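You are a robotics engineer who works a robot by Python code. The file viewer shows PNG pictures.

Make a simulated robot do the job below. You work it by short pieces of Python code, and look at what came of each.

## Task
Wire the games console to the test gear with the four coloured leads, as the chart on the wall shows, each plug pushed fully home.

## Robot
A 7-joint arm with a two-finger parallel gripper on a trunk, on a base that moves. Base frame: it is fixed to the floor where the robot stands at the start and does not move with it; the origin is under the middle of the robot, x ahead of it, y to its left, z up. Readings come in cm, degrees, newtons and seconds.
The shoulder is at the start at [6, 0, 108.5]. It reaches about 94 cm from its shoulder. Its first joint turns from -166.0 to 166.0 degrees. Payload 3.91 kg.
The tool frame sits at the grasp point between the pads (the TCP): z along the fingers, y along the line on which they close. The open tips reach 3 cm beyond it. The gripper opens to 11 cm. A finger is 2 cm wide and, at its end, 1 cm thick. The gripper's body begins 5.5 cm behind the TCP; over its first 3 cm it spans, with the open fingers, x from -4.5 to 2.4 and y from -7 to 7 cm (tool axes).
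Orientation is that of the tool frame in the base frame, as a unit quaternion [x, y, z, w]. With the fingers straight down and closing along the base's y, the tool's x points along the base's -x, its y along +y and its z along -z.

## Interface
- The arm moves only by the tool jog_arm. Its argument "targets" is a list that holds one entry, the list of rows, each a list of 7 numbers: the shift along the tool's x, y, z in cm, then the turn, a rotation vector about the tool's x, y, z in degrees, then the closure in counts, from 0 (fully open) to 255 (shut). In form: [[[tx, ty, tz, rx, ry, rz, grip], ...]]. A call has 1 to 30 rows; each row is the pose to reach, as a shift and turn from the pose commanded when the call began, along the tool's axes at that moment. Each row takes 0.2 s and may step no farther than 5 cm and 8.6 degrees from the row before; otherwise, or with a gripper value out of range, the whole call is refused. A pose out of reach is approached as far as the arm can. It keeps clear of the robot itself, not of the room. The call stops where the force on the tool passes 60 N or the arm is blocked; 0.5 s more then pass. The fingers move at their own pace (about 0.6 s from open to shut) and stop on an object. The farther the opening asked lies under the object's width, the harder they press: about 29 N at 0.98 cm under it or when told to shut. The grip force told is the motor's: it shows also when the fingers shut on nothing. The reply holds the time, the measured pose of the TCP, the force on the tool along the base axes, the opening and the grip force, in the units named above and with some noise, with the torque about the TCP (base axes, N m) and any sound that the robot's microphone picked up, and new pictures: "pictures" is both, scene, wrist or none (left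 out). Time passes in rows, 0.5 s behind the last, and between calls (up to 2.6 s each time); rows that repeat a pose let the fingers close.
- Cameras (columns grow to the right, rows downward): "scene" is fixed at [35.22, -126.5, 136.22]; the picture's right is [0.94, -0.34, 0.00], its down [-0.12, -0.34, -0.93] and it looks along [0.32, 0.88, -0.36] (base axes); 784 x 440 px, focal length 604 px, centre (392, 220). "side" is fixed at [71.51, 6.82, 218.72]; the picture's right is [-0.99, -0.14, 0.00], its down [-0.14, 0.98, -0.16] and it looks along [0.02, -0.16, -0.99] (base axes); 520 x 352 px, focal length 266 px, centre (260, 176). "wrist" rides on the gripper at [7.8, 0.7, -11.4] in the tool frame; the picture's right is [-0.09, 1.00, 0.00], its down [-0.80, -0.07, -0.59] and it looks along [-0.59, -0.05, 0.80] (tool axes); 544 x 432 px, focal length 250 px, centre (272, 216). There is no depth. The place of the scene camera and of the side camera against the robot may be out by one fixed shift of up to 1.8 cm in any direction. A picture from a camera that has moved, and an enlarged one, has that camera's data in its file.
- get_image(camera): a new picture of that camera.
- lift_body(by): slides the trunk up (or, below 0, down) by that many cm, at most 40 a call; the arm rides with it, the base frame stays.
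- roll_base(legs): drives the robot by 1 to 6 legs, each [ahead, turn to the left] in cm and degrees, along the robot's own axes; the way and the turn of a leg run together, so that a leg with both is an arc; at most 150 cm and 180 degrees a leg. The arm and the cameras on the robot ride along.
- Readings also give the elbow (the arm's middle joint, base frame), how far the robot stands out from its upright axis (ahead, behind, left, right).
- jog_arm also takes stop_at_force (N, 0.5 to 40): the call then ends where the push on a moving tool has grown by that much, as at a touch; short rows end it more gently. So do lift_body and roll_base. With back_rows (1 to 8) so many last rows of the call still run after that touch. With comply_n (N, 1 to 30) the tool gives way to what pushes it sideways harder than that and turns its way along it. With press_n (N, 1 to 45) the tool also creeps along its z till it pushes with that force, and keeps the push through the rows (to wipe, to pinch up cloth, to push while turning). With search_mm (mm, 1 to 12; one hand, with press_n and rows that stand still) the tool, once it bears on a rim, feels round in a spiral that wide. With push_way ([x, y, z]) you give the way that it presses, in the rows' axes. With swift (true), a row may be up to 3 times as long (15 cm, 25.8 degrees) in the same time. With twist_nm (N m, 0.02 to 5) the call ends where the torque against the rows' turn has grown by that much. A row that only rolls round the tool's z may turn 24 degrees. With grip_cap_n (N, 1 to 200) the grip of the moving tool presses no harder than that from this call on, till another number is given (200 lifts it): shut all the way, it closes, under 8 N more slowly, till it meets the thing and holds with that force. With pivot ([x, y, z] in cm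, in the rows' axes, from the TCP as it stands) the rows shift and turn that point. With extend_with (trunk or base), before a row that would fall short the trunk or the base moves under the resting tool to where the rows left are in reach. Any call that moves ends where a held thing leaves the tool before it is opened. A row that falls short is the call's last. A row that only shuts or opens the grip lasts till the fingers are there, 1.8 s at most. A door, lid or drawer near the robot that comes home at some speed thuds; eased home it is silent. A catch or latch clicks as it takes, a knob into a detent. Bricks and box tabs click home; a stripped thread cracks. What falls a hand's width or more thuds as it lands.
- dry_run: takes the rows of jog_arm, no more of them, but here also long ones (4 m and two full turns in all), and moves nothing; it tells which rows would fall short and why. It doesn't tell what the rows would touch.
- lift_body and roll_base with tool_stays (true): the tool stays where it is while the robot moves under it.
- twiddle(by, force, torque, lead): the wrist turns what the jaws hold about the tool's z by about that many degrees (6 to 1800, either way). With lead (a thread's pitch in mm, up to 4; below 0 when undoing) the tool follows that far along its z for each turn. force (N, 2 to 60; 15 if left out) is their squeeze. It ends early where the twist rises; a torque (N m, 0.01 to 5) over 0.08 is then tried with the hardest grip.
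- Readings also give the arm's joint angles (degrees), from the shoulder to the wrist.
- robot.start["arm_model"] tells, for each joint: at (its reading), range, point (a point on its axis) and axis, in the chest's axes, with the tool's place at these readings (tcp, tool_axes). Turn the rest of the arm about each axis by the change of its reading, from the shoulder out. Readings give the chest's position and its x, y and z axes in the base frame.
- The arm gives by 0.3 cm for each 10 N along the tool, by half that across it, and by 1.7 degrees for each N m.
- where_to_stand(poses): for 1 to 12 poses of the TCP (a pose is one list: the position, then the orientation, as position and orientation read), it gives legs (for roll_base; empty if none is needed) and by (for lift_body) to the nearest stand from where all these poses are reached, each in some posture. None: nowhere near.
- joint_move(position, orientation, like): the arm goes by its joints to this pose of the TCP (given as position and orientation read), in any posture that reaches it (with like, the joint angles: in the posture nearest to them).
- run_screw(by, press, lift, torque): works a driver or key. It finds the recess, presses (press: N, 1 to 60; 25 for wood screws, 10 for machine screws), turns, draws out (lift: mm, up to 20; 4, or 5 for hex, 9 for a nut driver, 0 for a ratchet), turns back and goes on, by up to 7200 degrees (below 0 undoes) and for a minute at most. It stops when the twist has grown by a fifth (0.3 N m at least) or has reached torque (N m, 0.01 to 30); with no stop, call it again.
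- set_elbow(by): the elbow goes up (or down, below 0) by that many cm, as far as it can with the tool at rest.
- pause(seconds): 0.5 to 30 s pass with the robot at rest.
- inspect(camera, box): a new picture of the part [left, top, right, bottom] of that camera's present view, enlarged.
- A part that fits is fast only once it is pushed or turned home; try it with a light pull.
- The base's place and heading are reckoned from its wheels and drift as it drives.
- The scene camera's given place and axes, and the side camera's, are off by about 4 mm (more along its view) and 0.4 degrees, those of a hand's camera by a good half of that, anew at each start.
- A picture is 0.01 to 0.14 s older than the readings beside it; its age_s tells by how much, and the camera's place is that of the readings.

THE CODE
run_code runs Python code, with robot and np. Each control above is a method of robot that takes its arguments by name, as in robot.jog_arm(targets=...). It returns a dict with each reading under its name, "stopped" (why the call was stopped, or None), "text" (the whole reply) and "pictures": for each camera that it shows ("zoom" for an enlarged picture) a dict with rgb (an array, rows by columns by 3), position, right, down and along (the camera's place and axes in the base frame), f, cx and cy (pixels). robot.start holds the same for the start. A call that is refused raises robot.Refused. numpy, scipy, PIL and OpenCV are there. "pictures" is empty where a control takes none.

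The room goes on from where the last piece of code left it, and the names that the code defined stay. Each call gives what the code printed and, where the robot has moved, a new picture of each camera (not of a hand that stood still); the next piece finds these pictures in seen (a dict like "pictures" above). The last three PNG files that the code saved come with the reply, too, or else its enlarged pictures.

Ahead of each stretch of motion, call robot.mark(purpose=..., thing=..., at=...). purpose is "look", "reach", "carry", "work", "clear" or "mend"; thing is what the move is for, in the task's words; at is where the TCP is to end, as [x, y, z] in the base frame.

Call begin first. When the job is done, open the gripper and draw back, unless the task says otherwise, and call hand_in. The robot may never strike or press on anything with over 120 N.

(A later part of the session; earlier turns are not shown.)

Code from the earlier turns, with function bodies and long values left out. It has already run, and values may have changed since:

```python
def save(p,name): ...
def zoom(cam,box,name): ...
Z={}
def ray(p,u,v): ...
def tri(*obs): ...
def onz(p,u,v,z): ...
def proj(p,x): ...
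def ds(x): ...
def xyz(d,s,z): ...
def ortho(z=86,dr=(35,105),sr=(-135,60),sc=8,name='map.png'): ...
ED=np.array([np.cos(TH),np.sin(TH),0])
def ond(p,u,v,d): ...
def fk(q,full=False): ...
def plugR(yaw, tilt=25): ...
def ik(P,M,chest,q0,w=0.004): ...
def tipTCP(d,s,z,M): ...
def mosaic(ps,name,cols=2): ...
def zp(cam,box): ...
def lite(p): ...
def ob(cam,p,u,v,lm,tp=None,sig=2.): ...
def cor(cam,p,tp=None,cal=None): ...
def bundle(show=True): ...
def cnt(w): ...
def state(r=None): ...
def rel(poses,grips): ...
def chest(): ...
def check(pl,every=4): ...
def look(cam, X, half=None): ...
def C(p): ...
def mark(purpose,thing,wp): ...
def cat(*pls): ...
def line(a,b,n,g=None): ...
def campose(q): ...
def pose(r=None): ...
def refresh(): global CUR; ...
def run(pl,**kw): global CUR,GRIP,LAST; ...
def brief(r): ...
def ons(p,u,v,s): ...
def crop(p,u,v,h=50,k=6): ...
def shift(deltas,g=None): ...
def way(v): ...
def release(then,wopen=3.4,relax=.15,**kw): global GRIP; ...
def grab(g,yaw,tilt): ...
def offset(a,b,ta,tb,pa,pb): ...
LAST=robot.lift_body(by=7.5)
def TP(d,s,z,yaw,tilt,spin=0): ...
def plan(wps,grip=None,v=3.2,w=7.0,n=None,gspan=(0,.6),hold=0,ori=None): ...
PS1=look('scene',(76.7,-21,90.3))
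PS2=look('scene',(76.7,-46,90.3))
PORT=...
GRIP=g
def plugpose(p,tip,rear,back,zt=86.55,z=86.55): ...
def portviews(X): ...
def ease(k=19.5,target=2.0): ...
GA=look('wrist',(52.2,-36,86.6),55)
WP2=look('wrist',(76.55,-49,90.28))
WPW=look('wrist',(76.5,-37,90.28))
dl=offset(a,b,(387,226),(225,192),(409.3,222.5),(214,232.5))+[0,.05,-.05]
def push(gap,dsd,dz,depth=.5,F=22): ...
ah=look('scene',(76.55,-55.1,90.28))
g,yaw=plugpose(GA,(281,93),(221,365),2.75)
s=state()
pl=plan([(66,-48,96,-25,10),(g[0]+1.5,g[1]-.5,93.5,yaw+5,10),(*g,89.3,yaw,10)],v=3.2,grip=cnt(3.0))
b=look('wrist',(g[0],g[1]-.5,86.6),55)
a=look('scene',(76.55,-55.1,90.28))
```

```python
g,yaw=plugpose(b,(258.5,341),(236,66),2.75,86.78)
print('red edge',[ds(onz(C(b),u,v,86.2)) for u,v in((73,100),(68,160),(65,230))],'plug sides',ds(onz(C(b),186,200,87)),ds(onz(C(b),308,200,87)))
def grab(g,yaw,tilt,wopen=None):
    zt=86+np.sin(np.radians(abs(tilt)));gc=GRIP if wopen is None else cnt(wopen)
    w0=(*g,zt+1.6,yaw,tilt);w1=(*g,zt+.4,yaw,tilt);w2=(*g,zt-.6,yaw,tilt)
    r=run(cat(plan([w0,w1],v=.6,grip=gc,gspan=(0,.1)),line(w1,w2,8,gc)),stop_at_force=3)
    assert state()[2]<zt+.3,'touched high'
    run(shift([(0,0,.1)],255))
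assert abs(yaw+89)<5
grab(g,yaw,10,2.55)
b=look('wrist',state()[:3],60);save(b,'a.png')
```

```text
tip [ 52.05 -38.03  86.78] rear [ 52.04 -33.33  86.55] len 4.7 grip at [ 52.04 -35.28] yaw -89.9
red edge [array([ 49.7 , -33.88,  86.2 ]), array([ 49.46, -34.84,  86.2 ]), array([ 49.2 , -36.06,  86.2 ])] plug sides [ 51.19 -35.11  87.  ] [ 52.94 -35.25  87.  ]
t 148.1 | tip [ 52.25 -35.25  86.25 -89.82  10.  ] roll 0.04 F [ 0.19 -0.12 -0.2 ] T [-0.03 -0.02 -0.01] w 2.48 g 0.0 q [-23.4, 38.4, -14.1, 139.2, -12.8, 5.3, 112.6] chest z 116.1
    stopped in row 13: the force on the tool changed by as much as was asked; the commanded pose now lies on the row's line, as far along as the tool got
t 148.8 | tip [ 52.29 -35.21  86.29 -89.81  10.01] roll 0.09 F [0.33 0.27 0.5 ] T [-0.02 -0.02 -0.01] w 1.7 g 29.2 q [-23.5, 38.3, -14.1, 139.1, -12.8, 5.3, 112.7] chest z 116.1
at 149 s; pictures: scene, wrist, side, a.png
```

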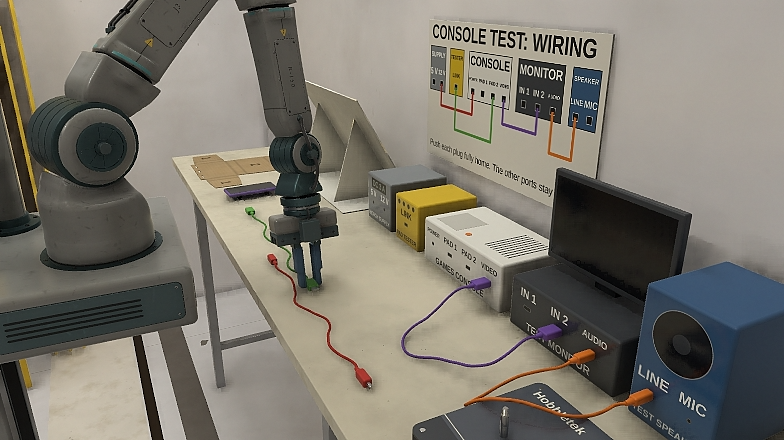

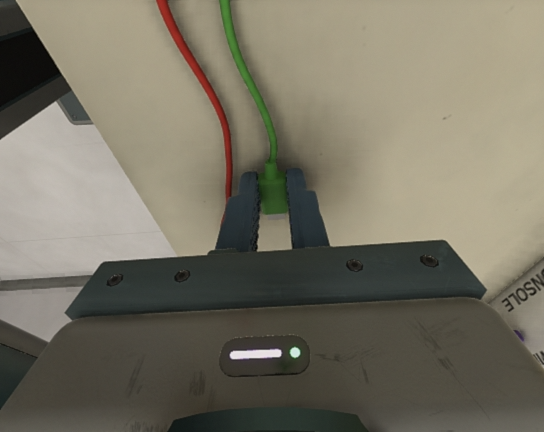

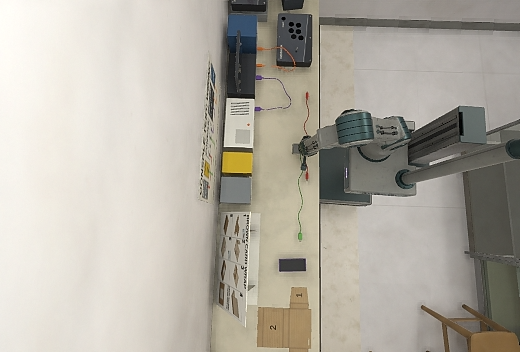

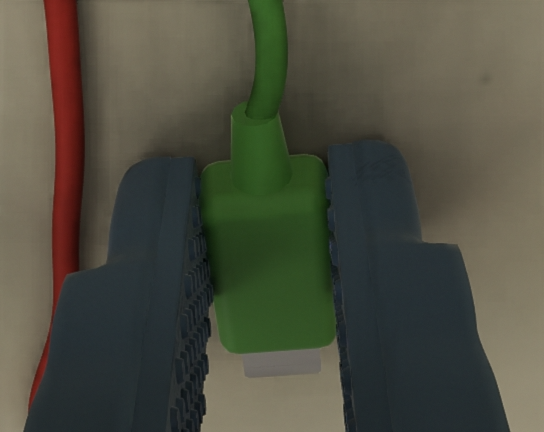

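```python
tl=state()[4];w=(73.05,-49.0,90.03,0,tl)
mark('carry','green lead',w)
pl=plan([(55.5,-36,90.5,-88,tl),(65,-41,91,-58,tl),(70.5,-47.5,90.3,-12,tl),w],v=3.0);print(robot.dry_run(targets=[rel(*pl)])['text']);run(pl)
a,b=portviews(PORT['PAD2'])
```

```text
every row is in reach
t 152.7 | tip [ 73.09 -49.12  89.96  -0.16  10.05] roll 0.41 F [ 0.21 -0.83  0.9 ] T [0.01 0.02 0.01] w 1.7 g 29.0 q [34.1, 47.1, 27.3, 105.6, -39.1, 26.3, 16.4] chest z 116.09
at 153 s; pictures: scene, wrist, side, a.png, b.png, c.png
```

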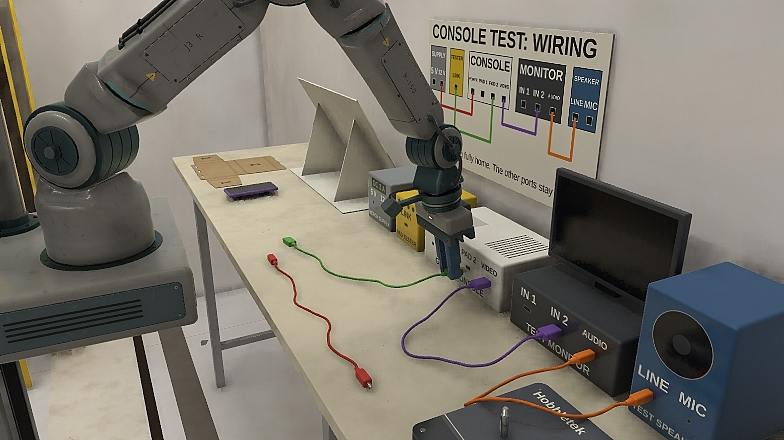

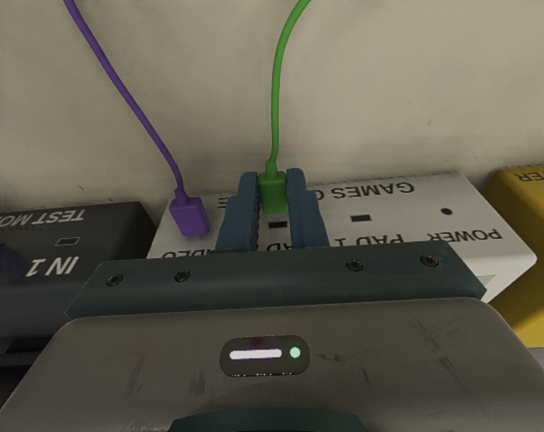

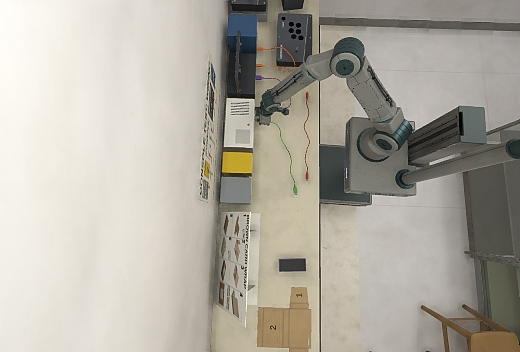

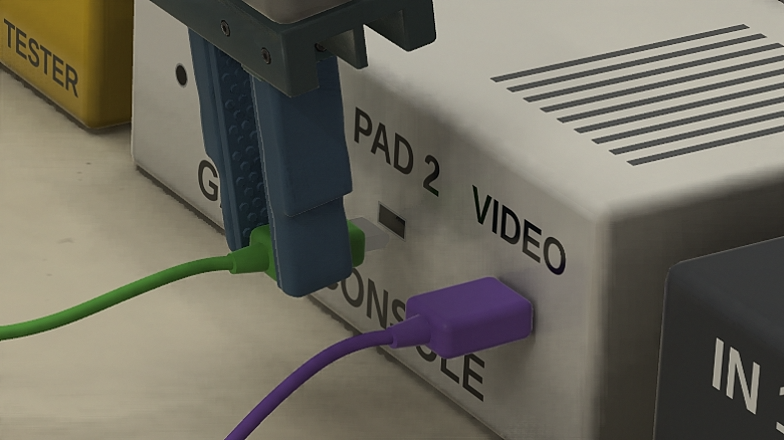

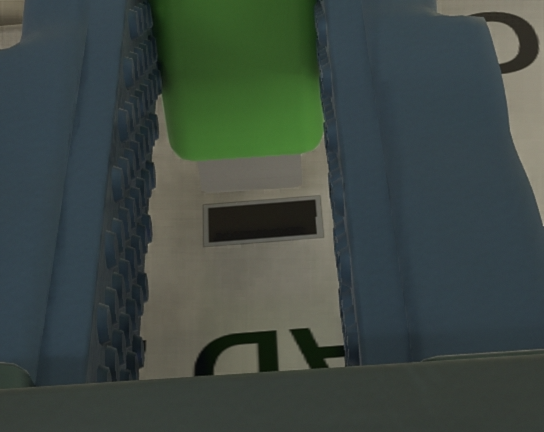

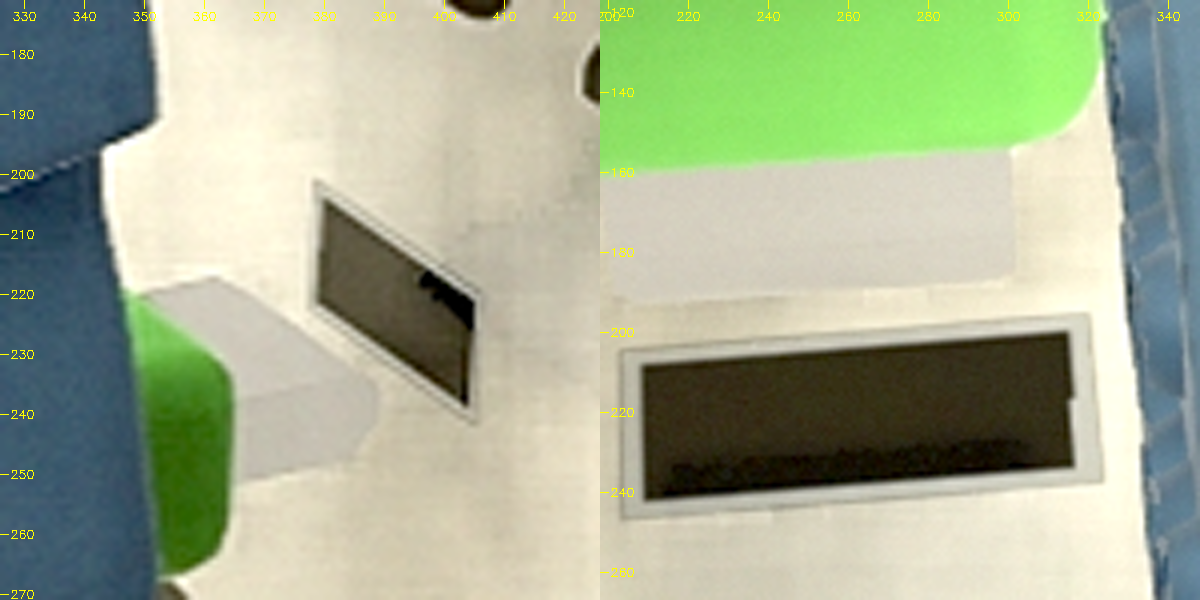

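```python
d1=offset(a,b,(385.5,233),(199,188),(405,222),(209,241.5));d2=offset(a,b,(360,217.3),(302,182),(380,204),(316.5,233.5))
dl=(d1+d2)/2+[0,0,-.05];print(dl)
assert abs(dl[1])<.3 and abs(dl[2])<.3
mark('work','green lead, plug into the console PAD 2 port',state()+[1.7,0,0,0,0])
push(dl[0]-.12,dl[1],dl[2])
ah=look('scene',PORT['PAD2']);save(ah,'a.png')
```

```text
tip [ 75.79 -49.86  90.41] [0.01, 0.01] port [ 76.5  -49.81  90.61] [0.04, 0.04] offset [0.71 0.05 0.2 ]
tip [ 75.75 -48.63  90.43] [0.05, 0.05] port [ 76.49 -48.51  90.63] [0.03, 0.03] offset [0.74 0.12 0.2 ]
[0.72 0.08 0.15]
t 154.1 | tip [ 73.51 -49.17  90.11  -0.27  10.01] roll 0.31 F [-0.45 -0.46  0.  ] T [ 0.03 -0.01  0.01] w 1.7 g 29.1 q [33.9, 47.4, 27.5, 104.7, -38.8, 26.9, 16.2] chest z 116.09
    stopped in row 5: the force on the tool changed by as much as was asked; the commanded pose now lies on the row's line, as far along as the tool got
at 154 s; pictures: scene, wrist, side, a.png
```

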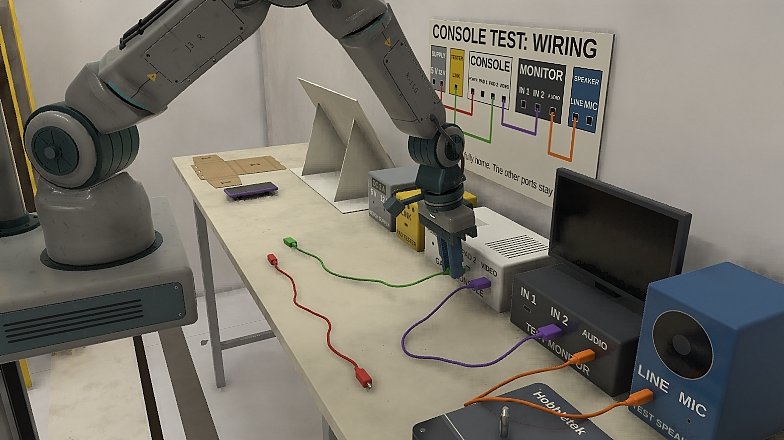

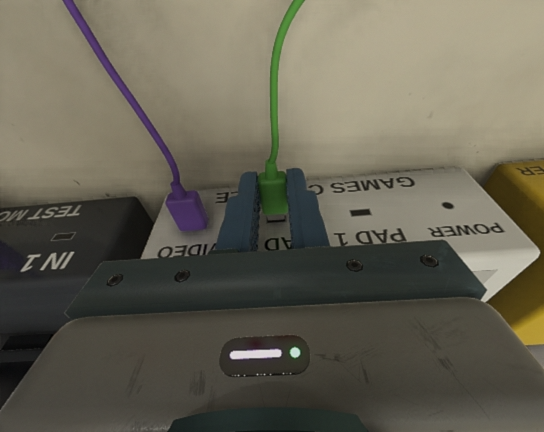

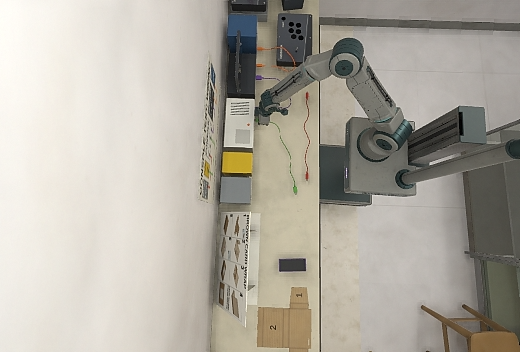

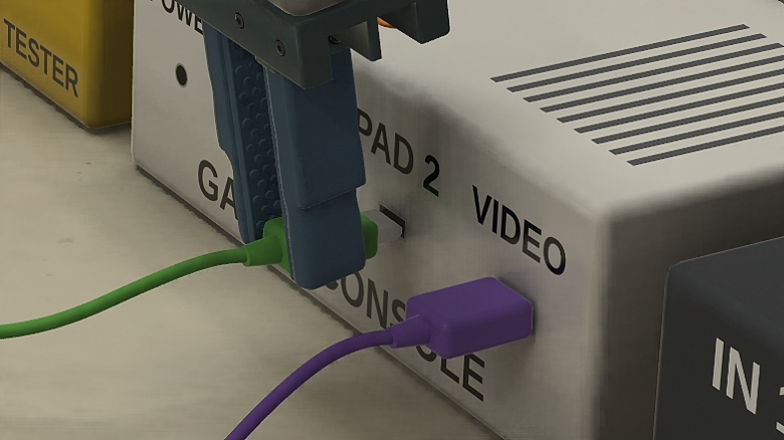

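```python
a0,b0=a,b
a,b=portviews(PORT['PAD2'])
mosaic([crop(a,385,222,35,8),crop(b,262,205,70,4)],'c.png')
```

```text
at 154 s; pictures: a.png, b.png, c.png
```

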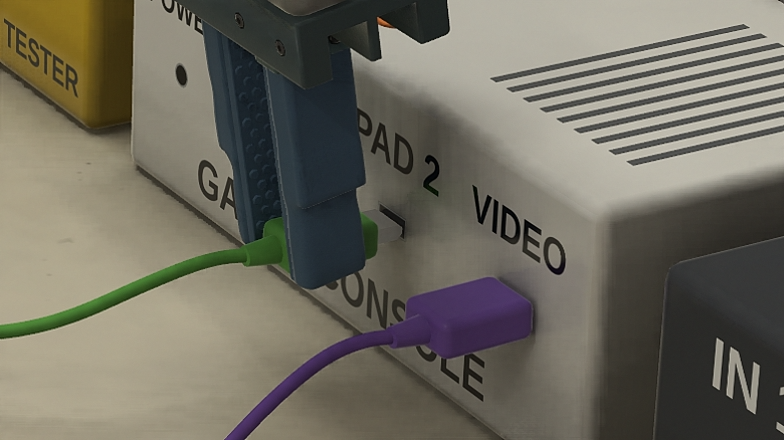

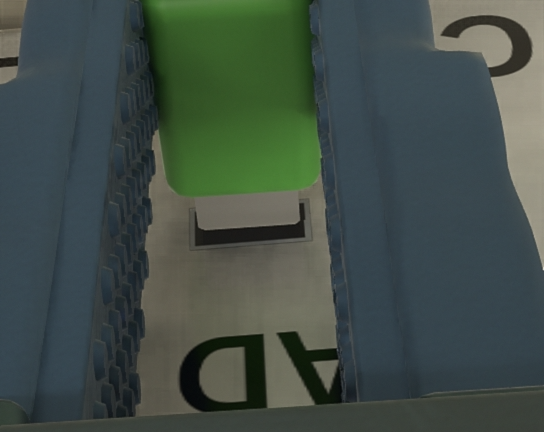

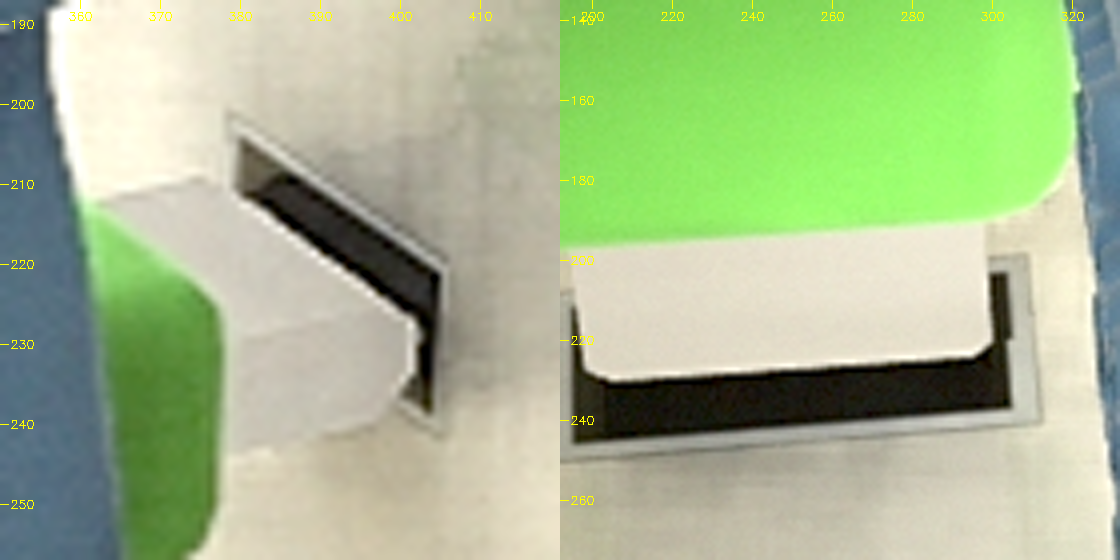

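```python
d1=offset(a,b,(398.5,225),(198,226.5),(405,222),(195.5,245.5));d2=offset(a,b,(373.5,209.3),(300,221),(380,204),(304.5,237))
print((d1+d2)/2)
print('port height',ond(C(a),405,222,76.5),ond(C(a),403.8,239,76.5),'tongue',ond(C(a),398.5,225,76.28),ond(C(a),397,239.8,76.28))
print('pitch: top edge',ons(C(a),378.5,229.8,-49.8),ons(C(a),398.5,225,-49.8),'rear',ons(C(a),246.5,254,-49.17))
mosaic([crop(GA,280,110,60,5),crop(Z['f'],508,378,30,10)],'a.png')
```

```text
tip [ 76.21 -49.89  90.59] [0.02, 0.02] port [ 76.41 -49.94  90.69] [0.04, 0.04] offset [ 0.2  -0.05  0.1 ]
tip [ 76.17 -48.68  90.62] [0.06, 0.06] port [ 76.39 -48.64  90.71] [0.03, 0.03] offset [0.23 0.04 0.09]
[ 0.22 -0.01  0.1 ]
port height [ 76.5  -49.77  90.56] [ 76.5  -49.75  90.01] tongue [ 76.28 -49.77  90.51] [ 76.28 -49.73  90.02]
pitch: top edge [ 75.58 -49.8   90.52] [ 76.26 -49.8   90.53] rear [ 71.57 -49.17  90.36]
at 154 s; pictures: a.png
```

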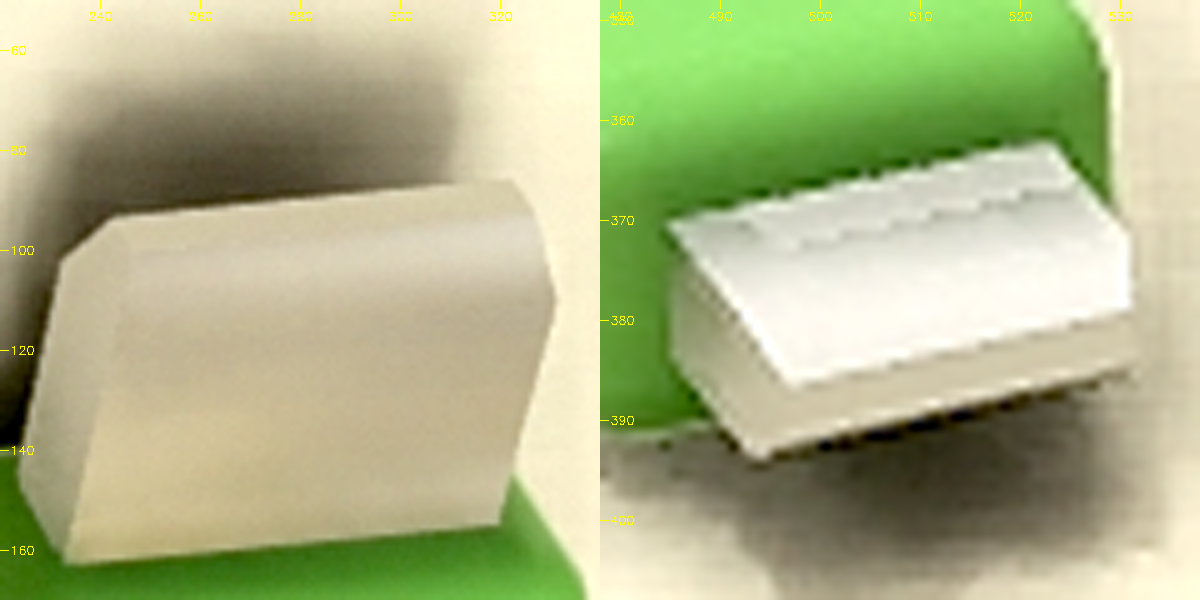

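```python
r=run(shift([(x,0,.07) for x in(0.02,.1,.2,.3,.4,.5,.6,.7)]),stop_at_force=10)
ah=look('scene',PORT['PAD2']);bh=look('wrist',PORT['PAD2']);mosaic([crop(ah,385,222,35,8),crop(bh,262,205,70,4)],'c.png')
```

```text
t 156.2 | tip [ 73.96 -49.04  90.17  -0.22   9.44] roll 0.31 F [-8.3   0.47  0.  ] T [ 0.03  0.18 -0.03] w 1.7 g 29.1 q [33.7, 48.0, 27.8, 103.2, -38.3, 28.4, 15.6] chest z 116.12
at 156 s; pictures: scene, wrist, side, c.png
```

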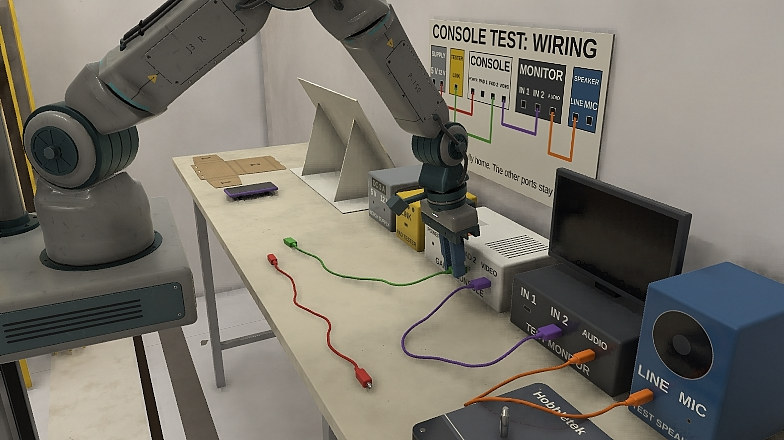

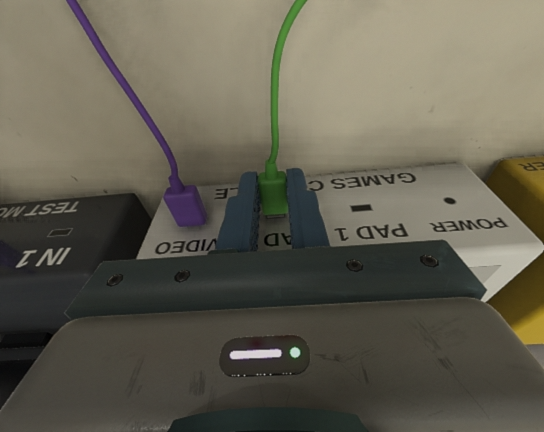

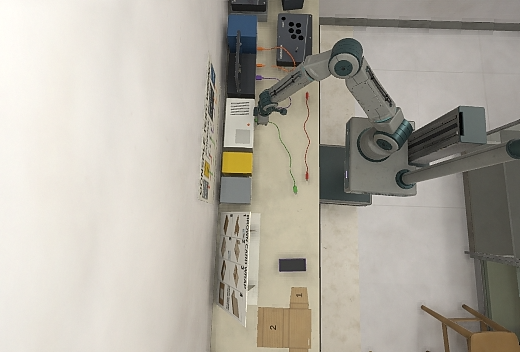

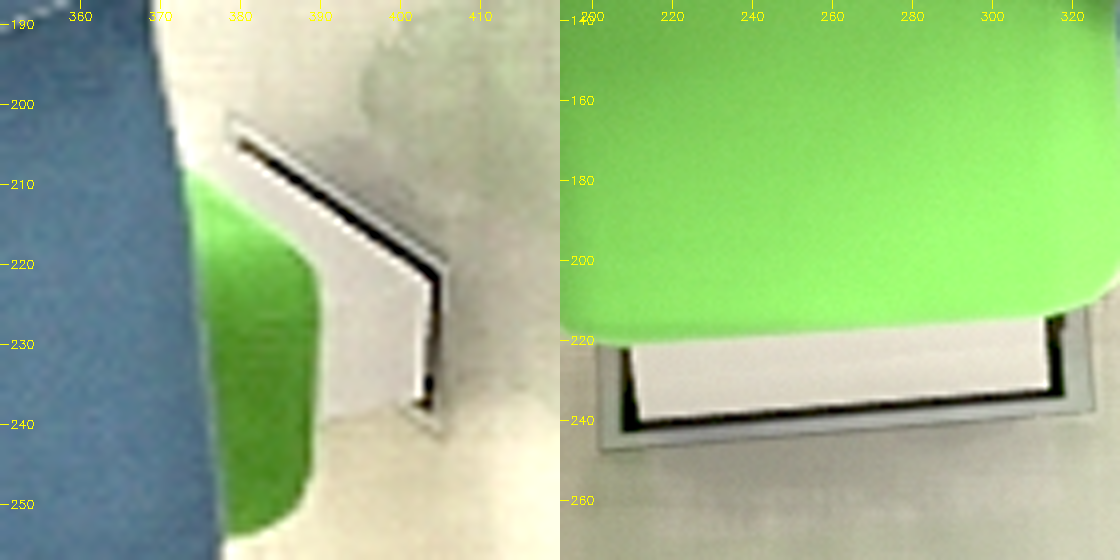

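```python
run(shift([(0,0,0)]*6),press_n=22,push_way=way(ED))
ah=look('scene',PORT['PAD2']);save(ah,'a.png')
```

```text
t 157.5 | tip [ 74.44 -49.07  90.09  -0.04   8.74] roll 0.18 F [-20.47   0.44   1.4 ] T [-0.01  0.41  0.11] w 1.7 g 29.0 q [33.2, 48.9, 28.1, 101.1, -37.8, 30.5, 15.0] chest z 116.23
    mean force: [-12.53, -0.85, 0.94] | heard: snap
at 158 s; pictures: scene, wrist, side, a.png
```

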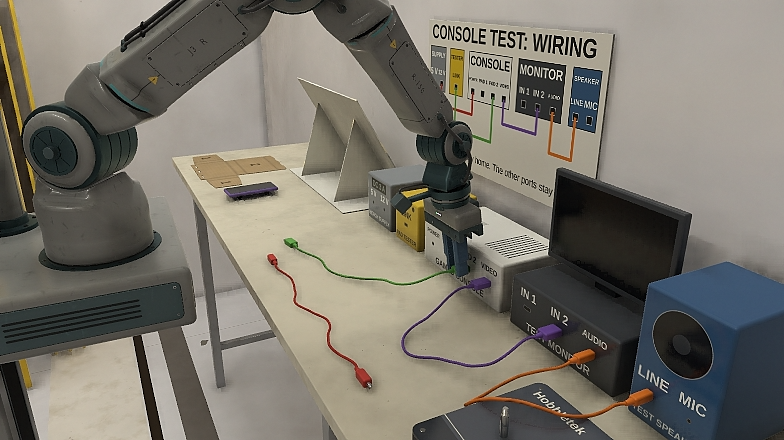

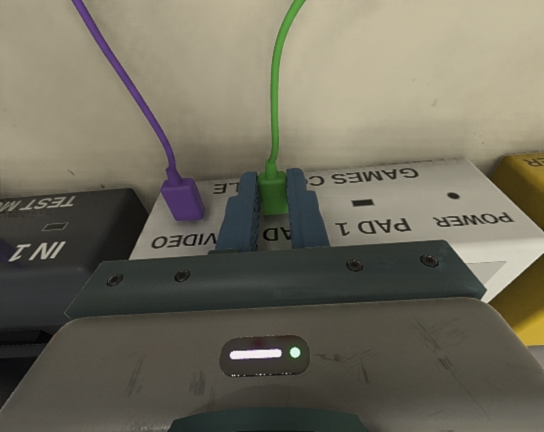

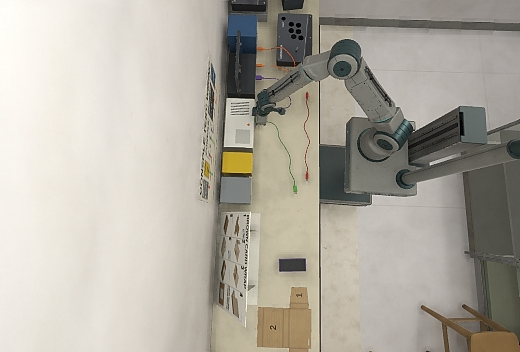

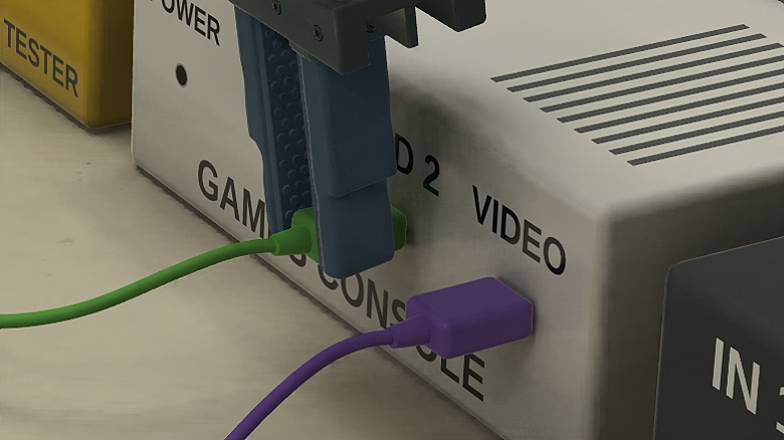

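```python
ease(21.5,2.3)
a=look('scene',PORT['PAD2']);mosaic([crop(x,300,240,50,4) for x in(ah,a)],'a.png')
X=ds(onz(cor('side',seen['side']),295,189,86.9));print(X)
c=look('side',X);d=look('scene',X);save(c,'b.png');save(d,'c.png')
```

```text
t 158.4 | tip [ 74.48 -49.03  90.15  -0.17  10.01] roll 0.06 F [ 0.63 -1.67  0.2 ] T [-0.04 -0.03  0.04] w 1.7 g 29.1 q [33.1, 48.1, 27.4, 102.7, -38.3, 28.1, 15.7] chest z 116.09
stiffness 19.9
[ 55.01 -15.62  86.9 ]
at 158 s; pictures: scene, wrist, side, a.png, b.png, c.png
```

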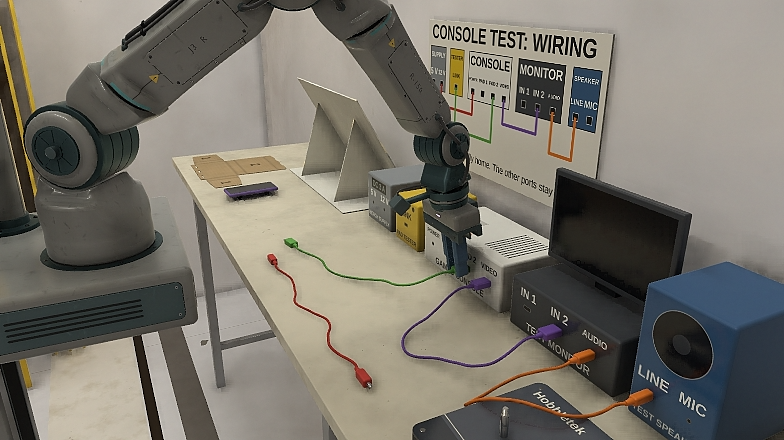

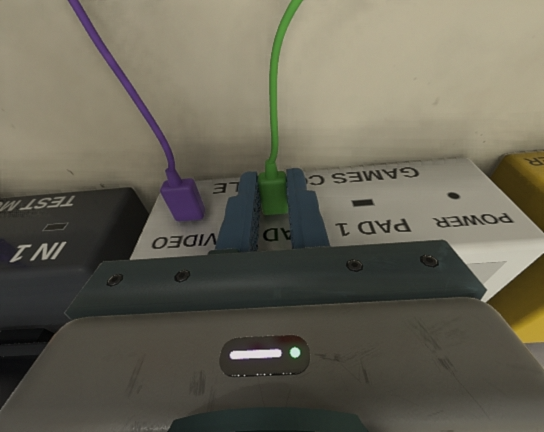

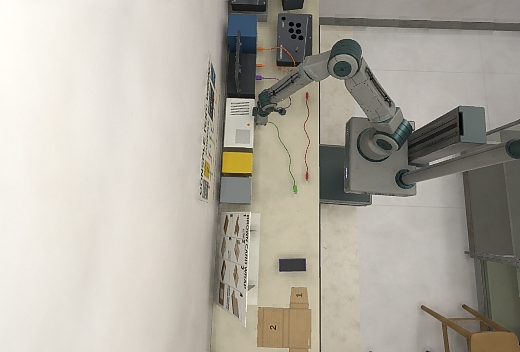

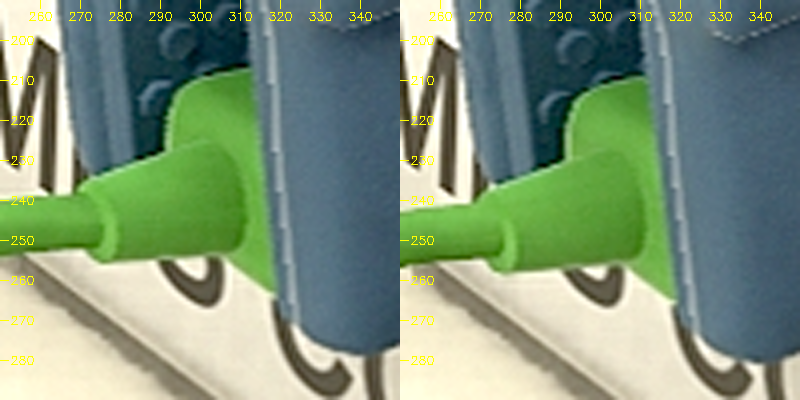

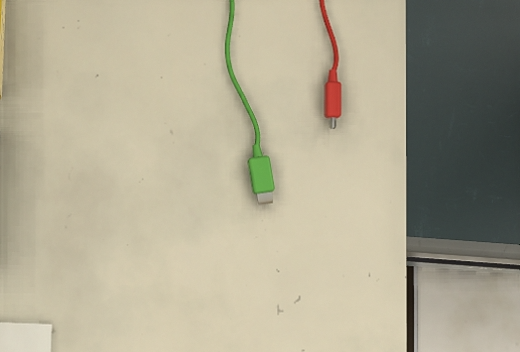

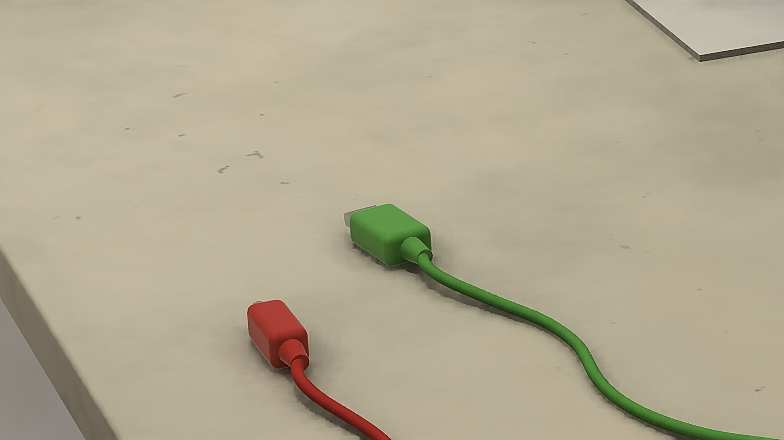

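```python
run(shift([(-.1,0,0)]))
g,yaw=plugpose(c,(266,203),(256,145),2.85,86.78)
s=state();mark('clear','green lead',s+[-1,0,4,0,0])
release([s+[-1,0,4,0,0]],wopen=3.4,v=2)
mark('reach','green lead, other plug',(*g,86.3,yaw,10))
pl=plan([(67,-39,96,25,10),(g[0]+1,g[1]-2,93.5,yaw-5,10),(*g,89.3,yaw,10)],v=3.2);print(robot.dry_run(targets=[rel(*pl)])['text']);run(pl)
b=look('wrist',(g[0],g[1]+.5,86.6),55);save(b,'a.png');a=look('scene',PORT['PAD2']);save(a,'b.png')
```

```text
t 158.8 | tip [ 74.48 -49.02  90.15  -0.26  10.12] roll 0.02 F [ 4.34 -3.67 -1.8 ] T [-0.09 -0.    0.  ] w 1.7 g 28.9 q [33.0, 48.0, 27.2, 102.9, -38.4, 27.8, 15.9] chest z 116.09
tip [ 54.46 -13.44  86.78] rear [ 55.34 -18.19  86.55] len 4.83 grip at [ 54.98 -16.24] yaw 100.5
t 160.6 | tip [ 73.09 -48.9   93.94  -0.32   9.82] roll 0.2 F [ 0.05  0.5  -0.8 ] T [0.04 0.01 0.01] w 3.39 g 0.2 q [36.1, 43.0, 30.4, 105.4, -35.3, 30.9, 13.4] chest z 116.1
every row is in reach
t 164.7 | tip [ 55.07 -16.35  89.36 100.72   9.9 ] roll 0.05 F [0.11 0.09 1.2 ] T [ 0.01 -0.    0.01] w 3.39 g 0.2 q [14.7, 47.6, 48.2, 128.6, -61.7, 27.1, -22.6] chest z 116.12
at 165 s; pictures: scene, wrist, side, a.png, b.png
```

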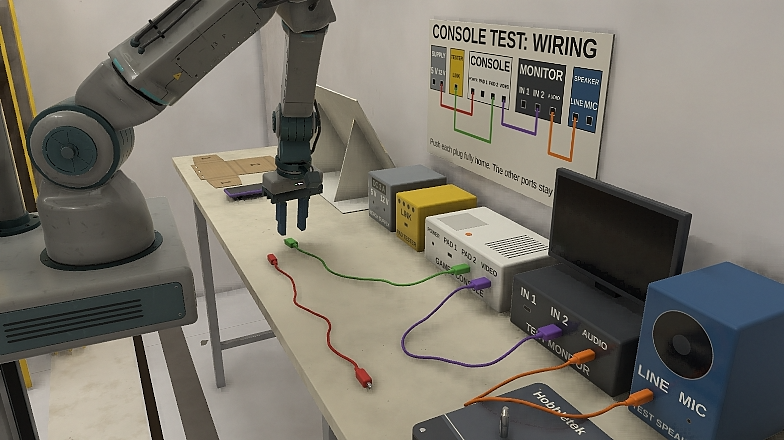

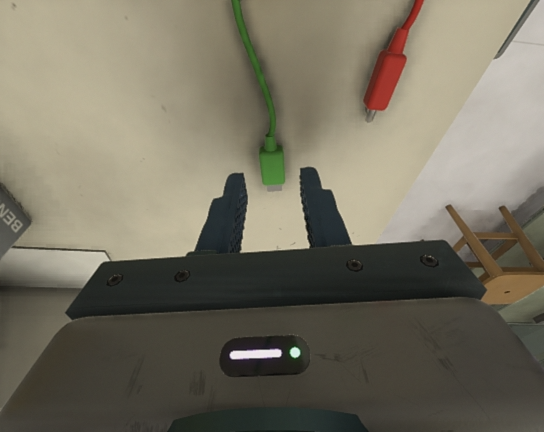

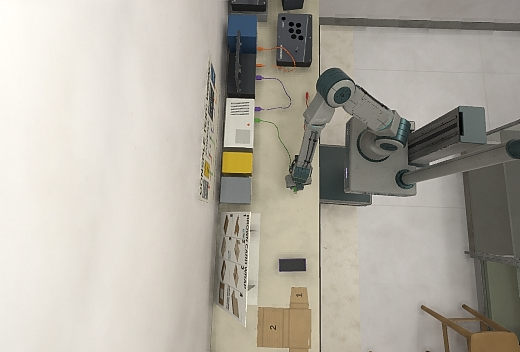

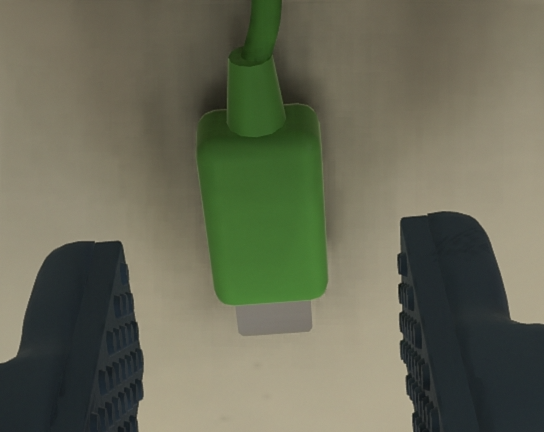

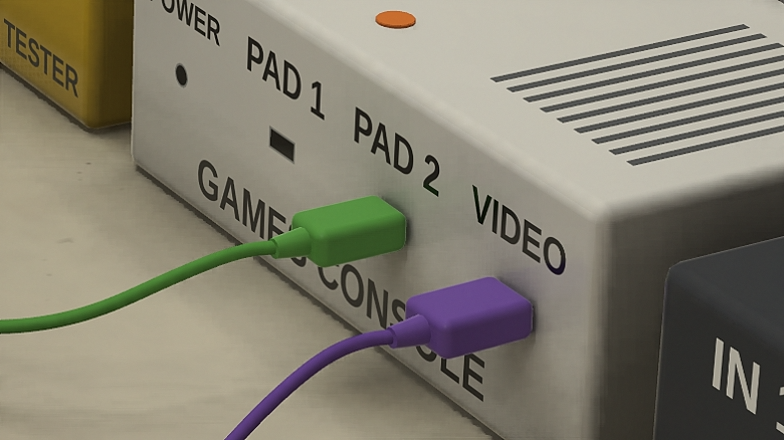

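```python
g,yaw=plugpose(b,(275.5,333.5),(251,57),2.75,86.78)
RB=look('wrist',(49.2,-22,86.7),70)
assert abs(yaw-100)<5
grab(g,yaw,10)
tl=state()[4];assert 1.6<LAST['gripper_width']<1.8
PORT['LINK']=np.array([76.4,-26.1,90.32]);w=(73.0,-26.1,90.15,0,tl)
mark('carry','green lead, other plug',w)
run(plan([(58,-18.5,90.3,85,tl),(69,-25,90.4,15,tl),w],v=3.0))
a,b=portviews(PORT['LINK'])
```

```text
tip [ 54.69 -13.61  86.78] rear [ 55.51 -18.22  86.55] len 4.68 grip at [ 55.17 -16.32] yaw 100.1
t 167.7 | tip [ 55.15 -16.44  86.16 100.29   9.84] roll 0.01 F [-0.12 -0.19  1.  ] T [ 0.03 -0.01  0.02] w 3.38 g 0.0 q [9.9, 50.1, 41.5, 127.8, -67.3, 22.6, -17.5] chest z 116.12
    stopped in row 12: the force on the tool changed by as much as was asked; the commanded pose now lies on the row's line, as far along as the tool got
t 168.3 | tip [ 55.17 -16.48  86.2  100.27   9.81] roll -0.05 F [-0.41  0.85  0.7 ] T [ 0.    0.03 -0.02] w 1.69 g 28.8 q [9.9, 50.0, 41.5, 127.9, -67.3, 22.6, -17.5] chest z 116.11
t 172.3 | tip [ 72.99 -26.14  90.46  -0.04  10.  ] roll 0.27 F [ 1.29 -0.14  0.4 ] T [ 0.03 -0.01 -0.04] w 1.69 g 29.1 q [1.4, 43.8, 19.1, 107.7, -36.9, 24.5, 42.6] chest z 116.07
at 172 s; pictures: scene, wrist, side, a.png, b.png, c.png
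```

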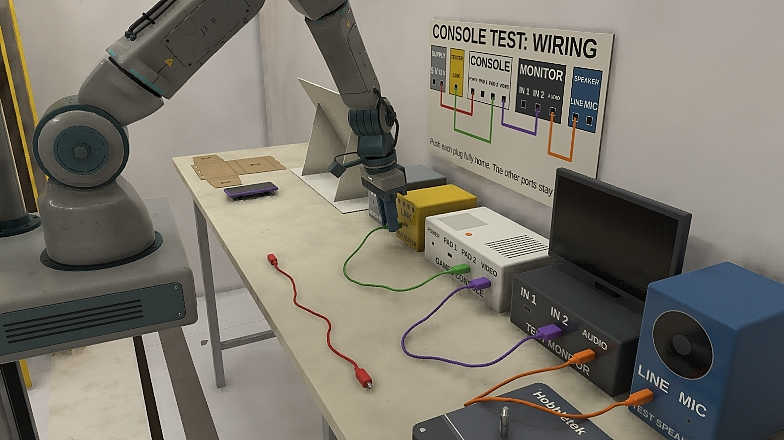

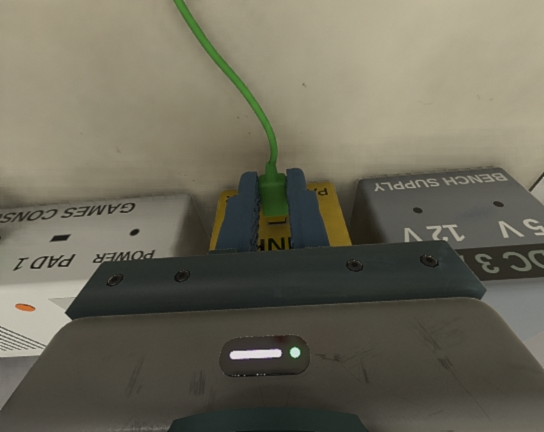

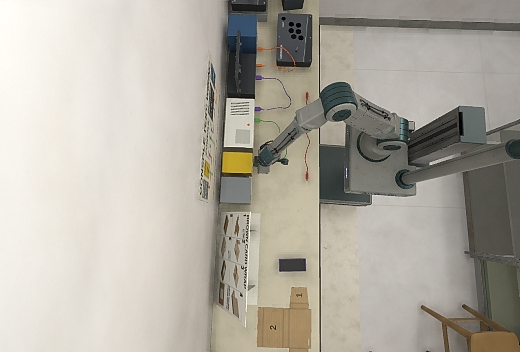

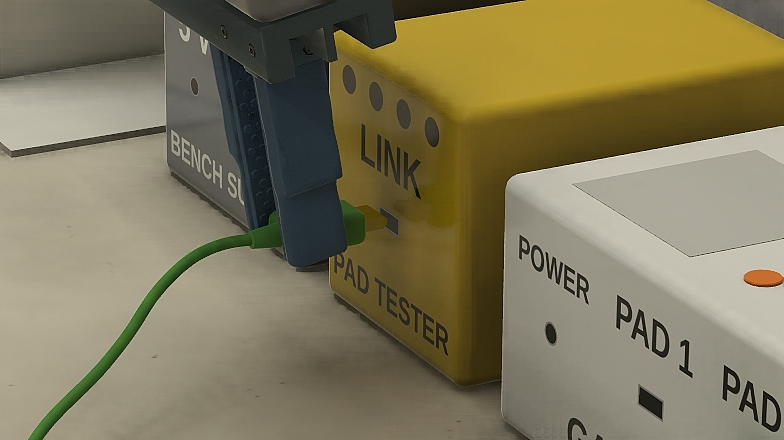

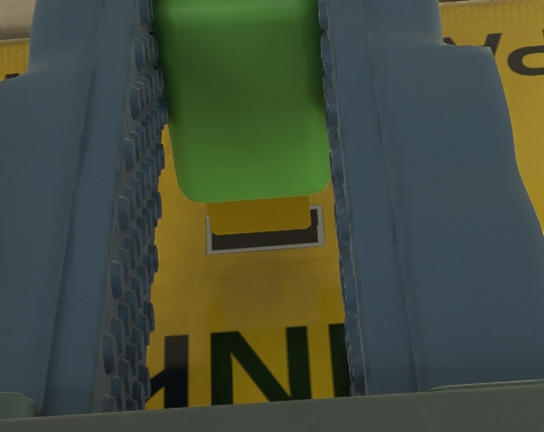

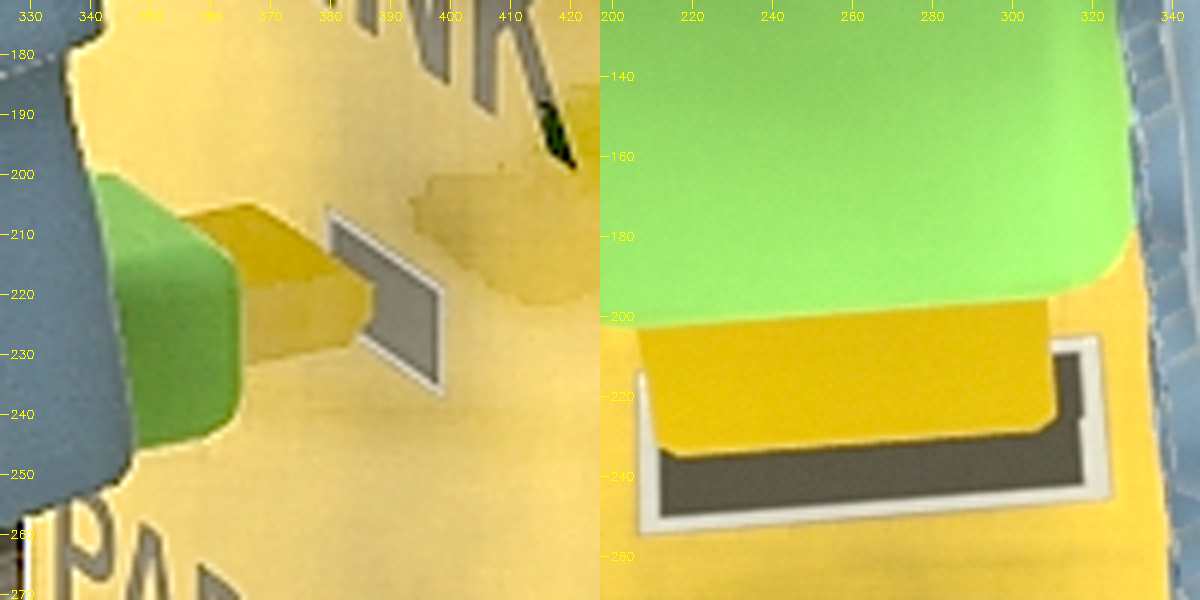

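```python
W12=look('wrist',(76.4,-15.8,90.3));save(W12,'b.png')
d1=offset(a,b,(383.7,215.8),(211.5,232),(398.2,220),(212,250.5));d2=offset(a,b,(364.5,205),(311,225),(380.7,208),(318,242))
dl=(d1+d2)/2+[0,0,-.04];print(dl)
assert abs(dl[1])<.3 and abs(dl[2])<.45
def push(gap,dsd,dz,depth=.4,F=22):
    rows=[(gap*.2,dsd*.8,dz*.8),(gap*.5,dsd,dz)]+[(x,dsd,dz) for x in np.arange(gap-.1,gap+depth+.01,.1)]
    r=run(shift(rows),stop_at_force=10)
    if not r['stopped'] and -ds(r['wrist_force'])[0]<7:
        r=run(shift([(0,0,0)]*7),press_n=F,push_way=way(ED))
    return r
mark('work','green lead, plug into the tester LINK port',state()+[1.6,0,-.3,0,0])
push(dl[0]-.12,dl[1],dl[2])
ah=look('scene',PORT['LINK']);save(ah,'a.png')
```

```text
tip [ 75.83 -26.81  90.95] [0.07, 0.07] port [ 76.38 -26.86  90.73] [0.08, 0.08] offset [ 0.55 -0.05 -0.22]
tip [ 75.74 -25.63  90.98] [0.11, 0.11] port [ 76.39 -25.55  90.72] [0.08, 0.08] offset [ 0.65  0.07 -0.26]
[ 0.6   0.01 -0.28]
t 174.1 | tip [ 73.75 -26.23  90.08  -0.13   9.79] roll 0.18 F [-4.72 -0.91  1.6 ] T [-0.    0.05 -0.01] w 1.69 g 29.5 q [1.6, 44.9, 19.3, 106.1, -36.7, 25.4, 41.9] chest z 116.06
t 175.7 | tip [ 74.36 -26.02  90.06  -0.04   8.92] roll 0.05 F [-21.4   -0.77   5.8 ] T [-0.    0.28  0.03] w 1.69 g 28.9 q [2.3, 46.2, 20.4, 103.5, -35.7, 28.0, 40.1] chest z 116.17
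    mean force: [-12.5, -1.13, 4.48] | heard: snap
at 176 s; pictures: scene, wrist, side, b.png, a.png
```

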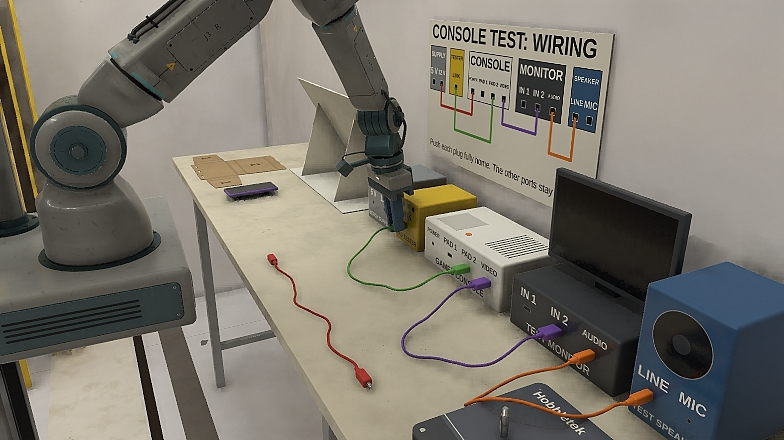

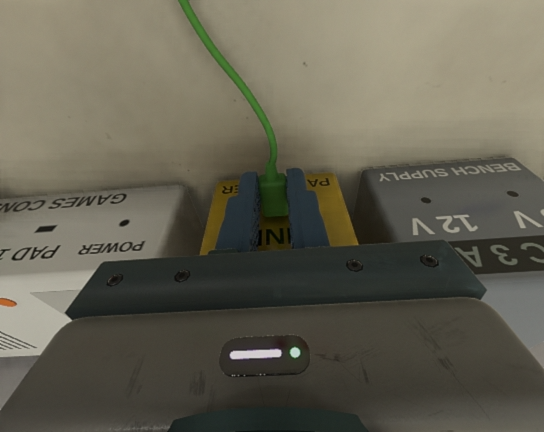

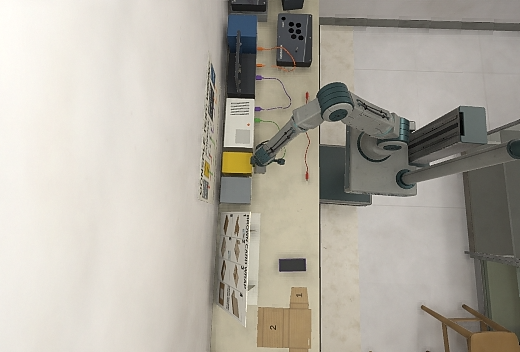

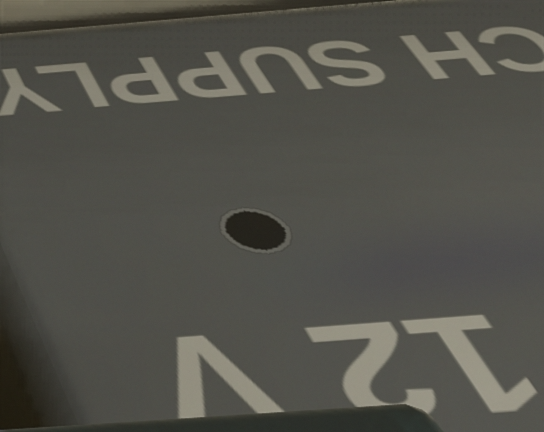

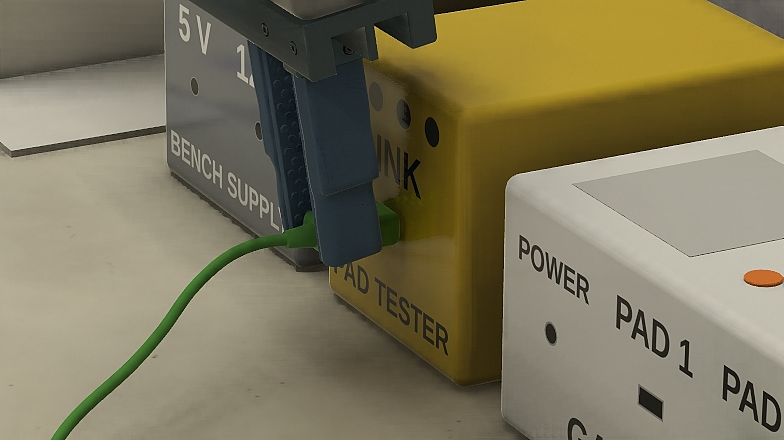

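```python
ease(20.3,2.3)
a=look('scene',PORT['LINK']);mosaic([crop(x,300,240,50,4) for x in(ah,a)],'a.png');save(RB,'b.png')
x,e=tri((C(W12),255,230),(C(PS1),320,176));PORT['V12']=ds(x);print(PORT['V12'],e)
```

```text
t 176.6 | tip [ 74.34 -26.11  90.06   0.01  10.27] roll 0.33 F [4.62 0.92 2.8 ] T [ 0.   -0.17  0.07] w 1.69 g 29.0 q [1.5, 45.2, 19.2, 105.3, -36.5, 25.3, 41.4] chest z 116.07
stiffness 22.3
[ 76.31 -16.09  90.49] [0.07, 0.07]
at 177 s; pictures: scene, wrist, side, a.png, b.png
```

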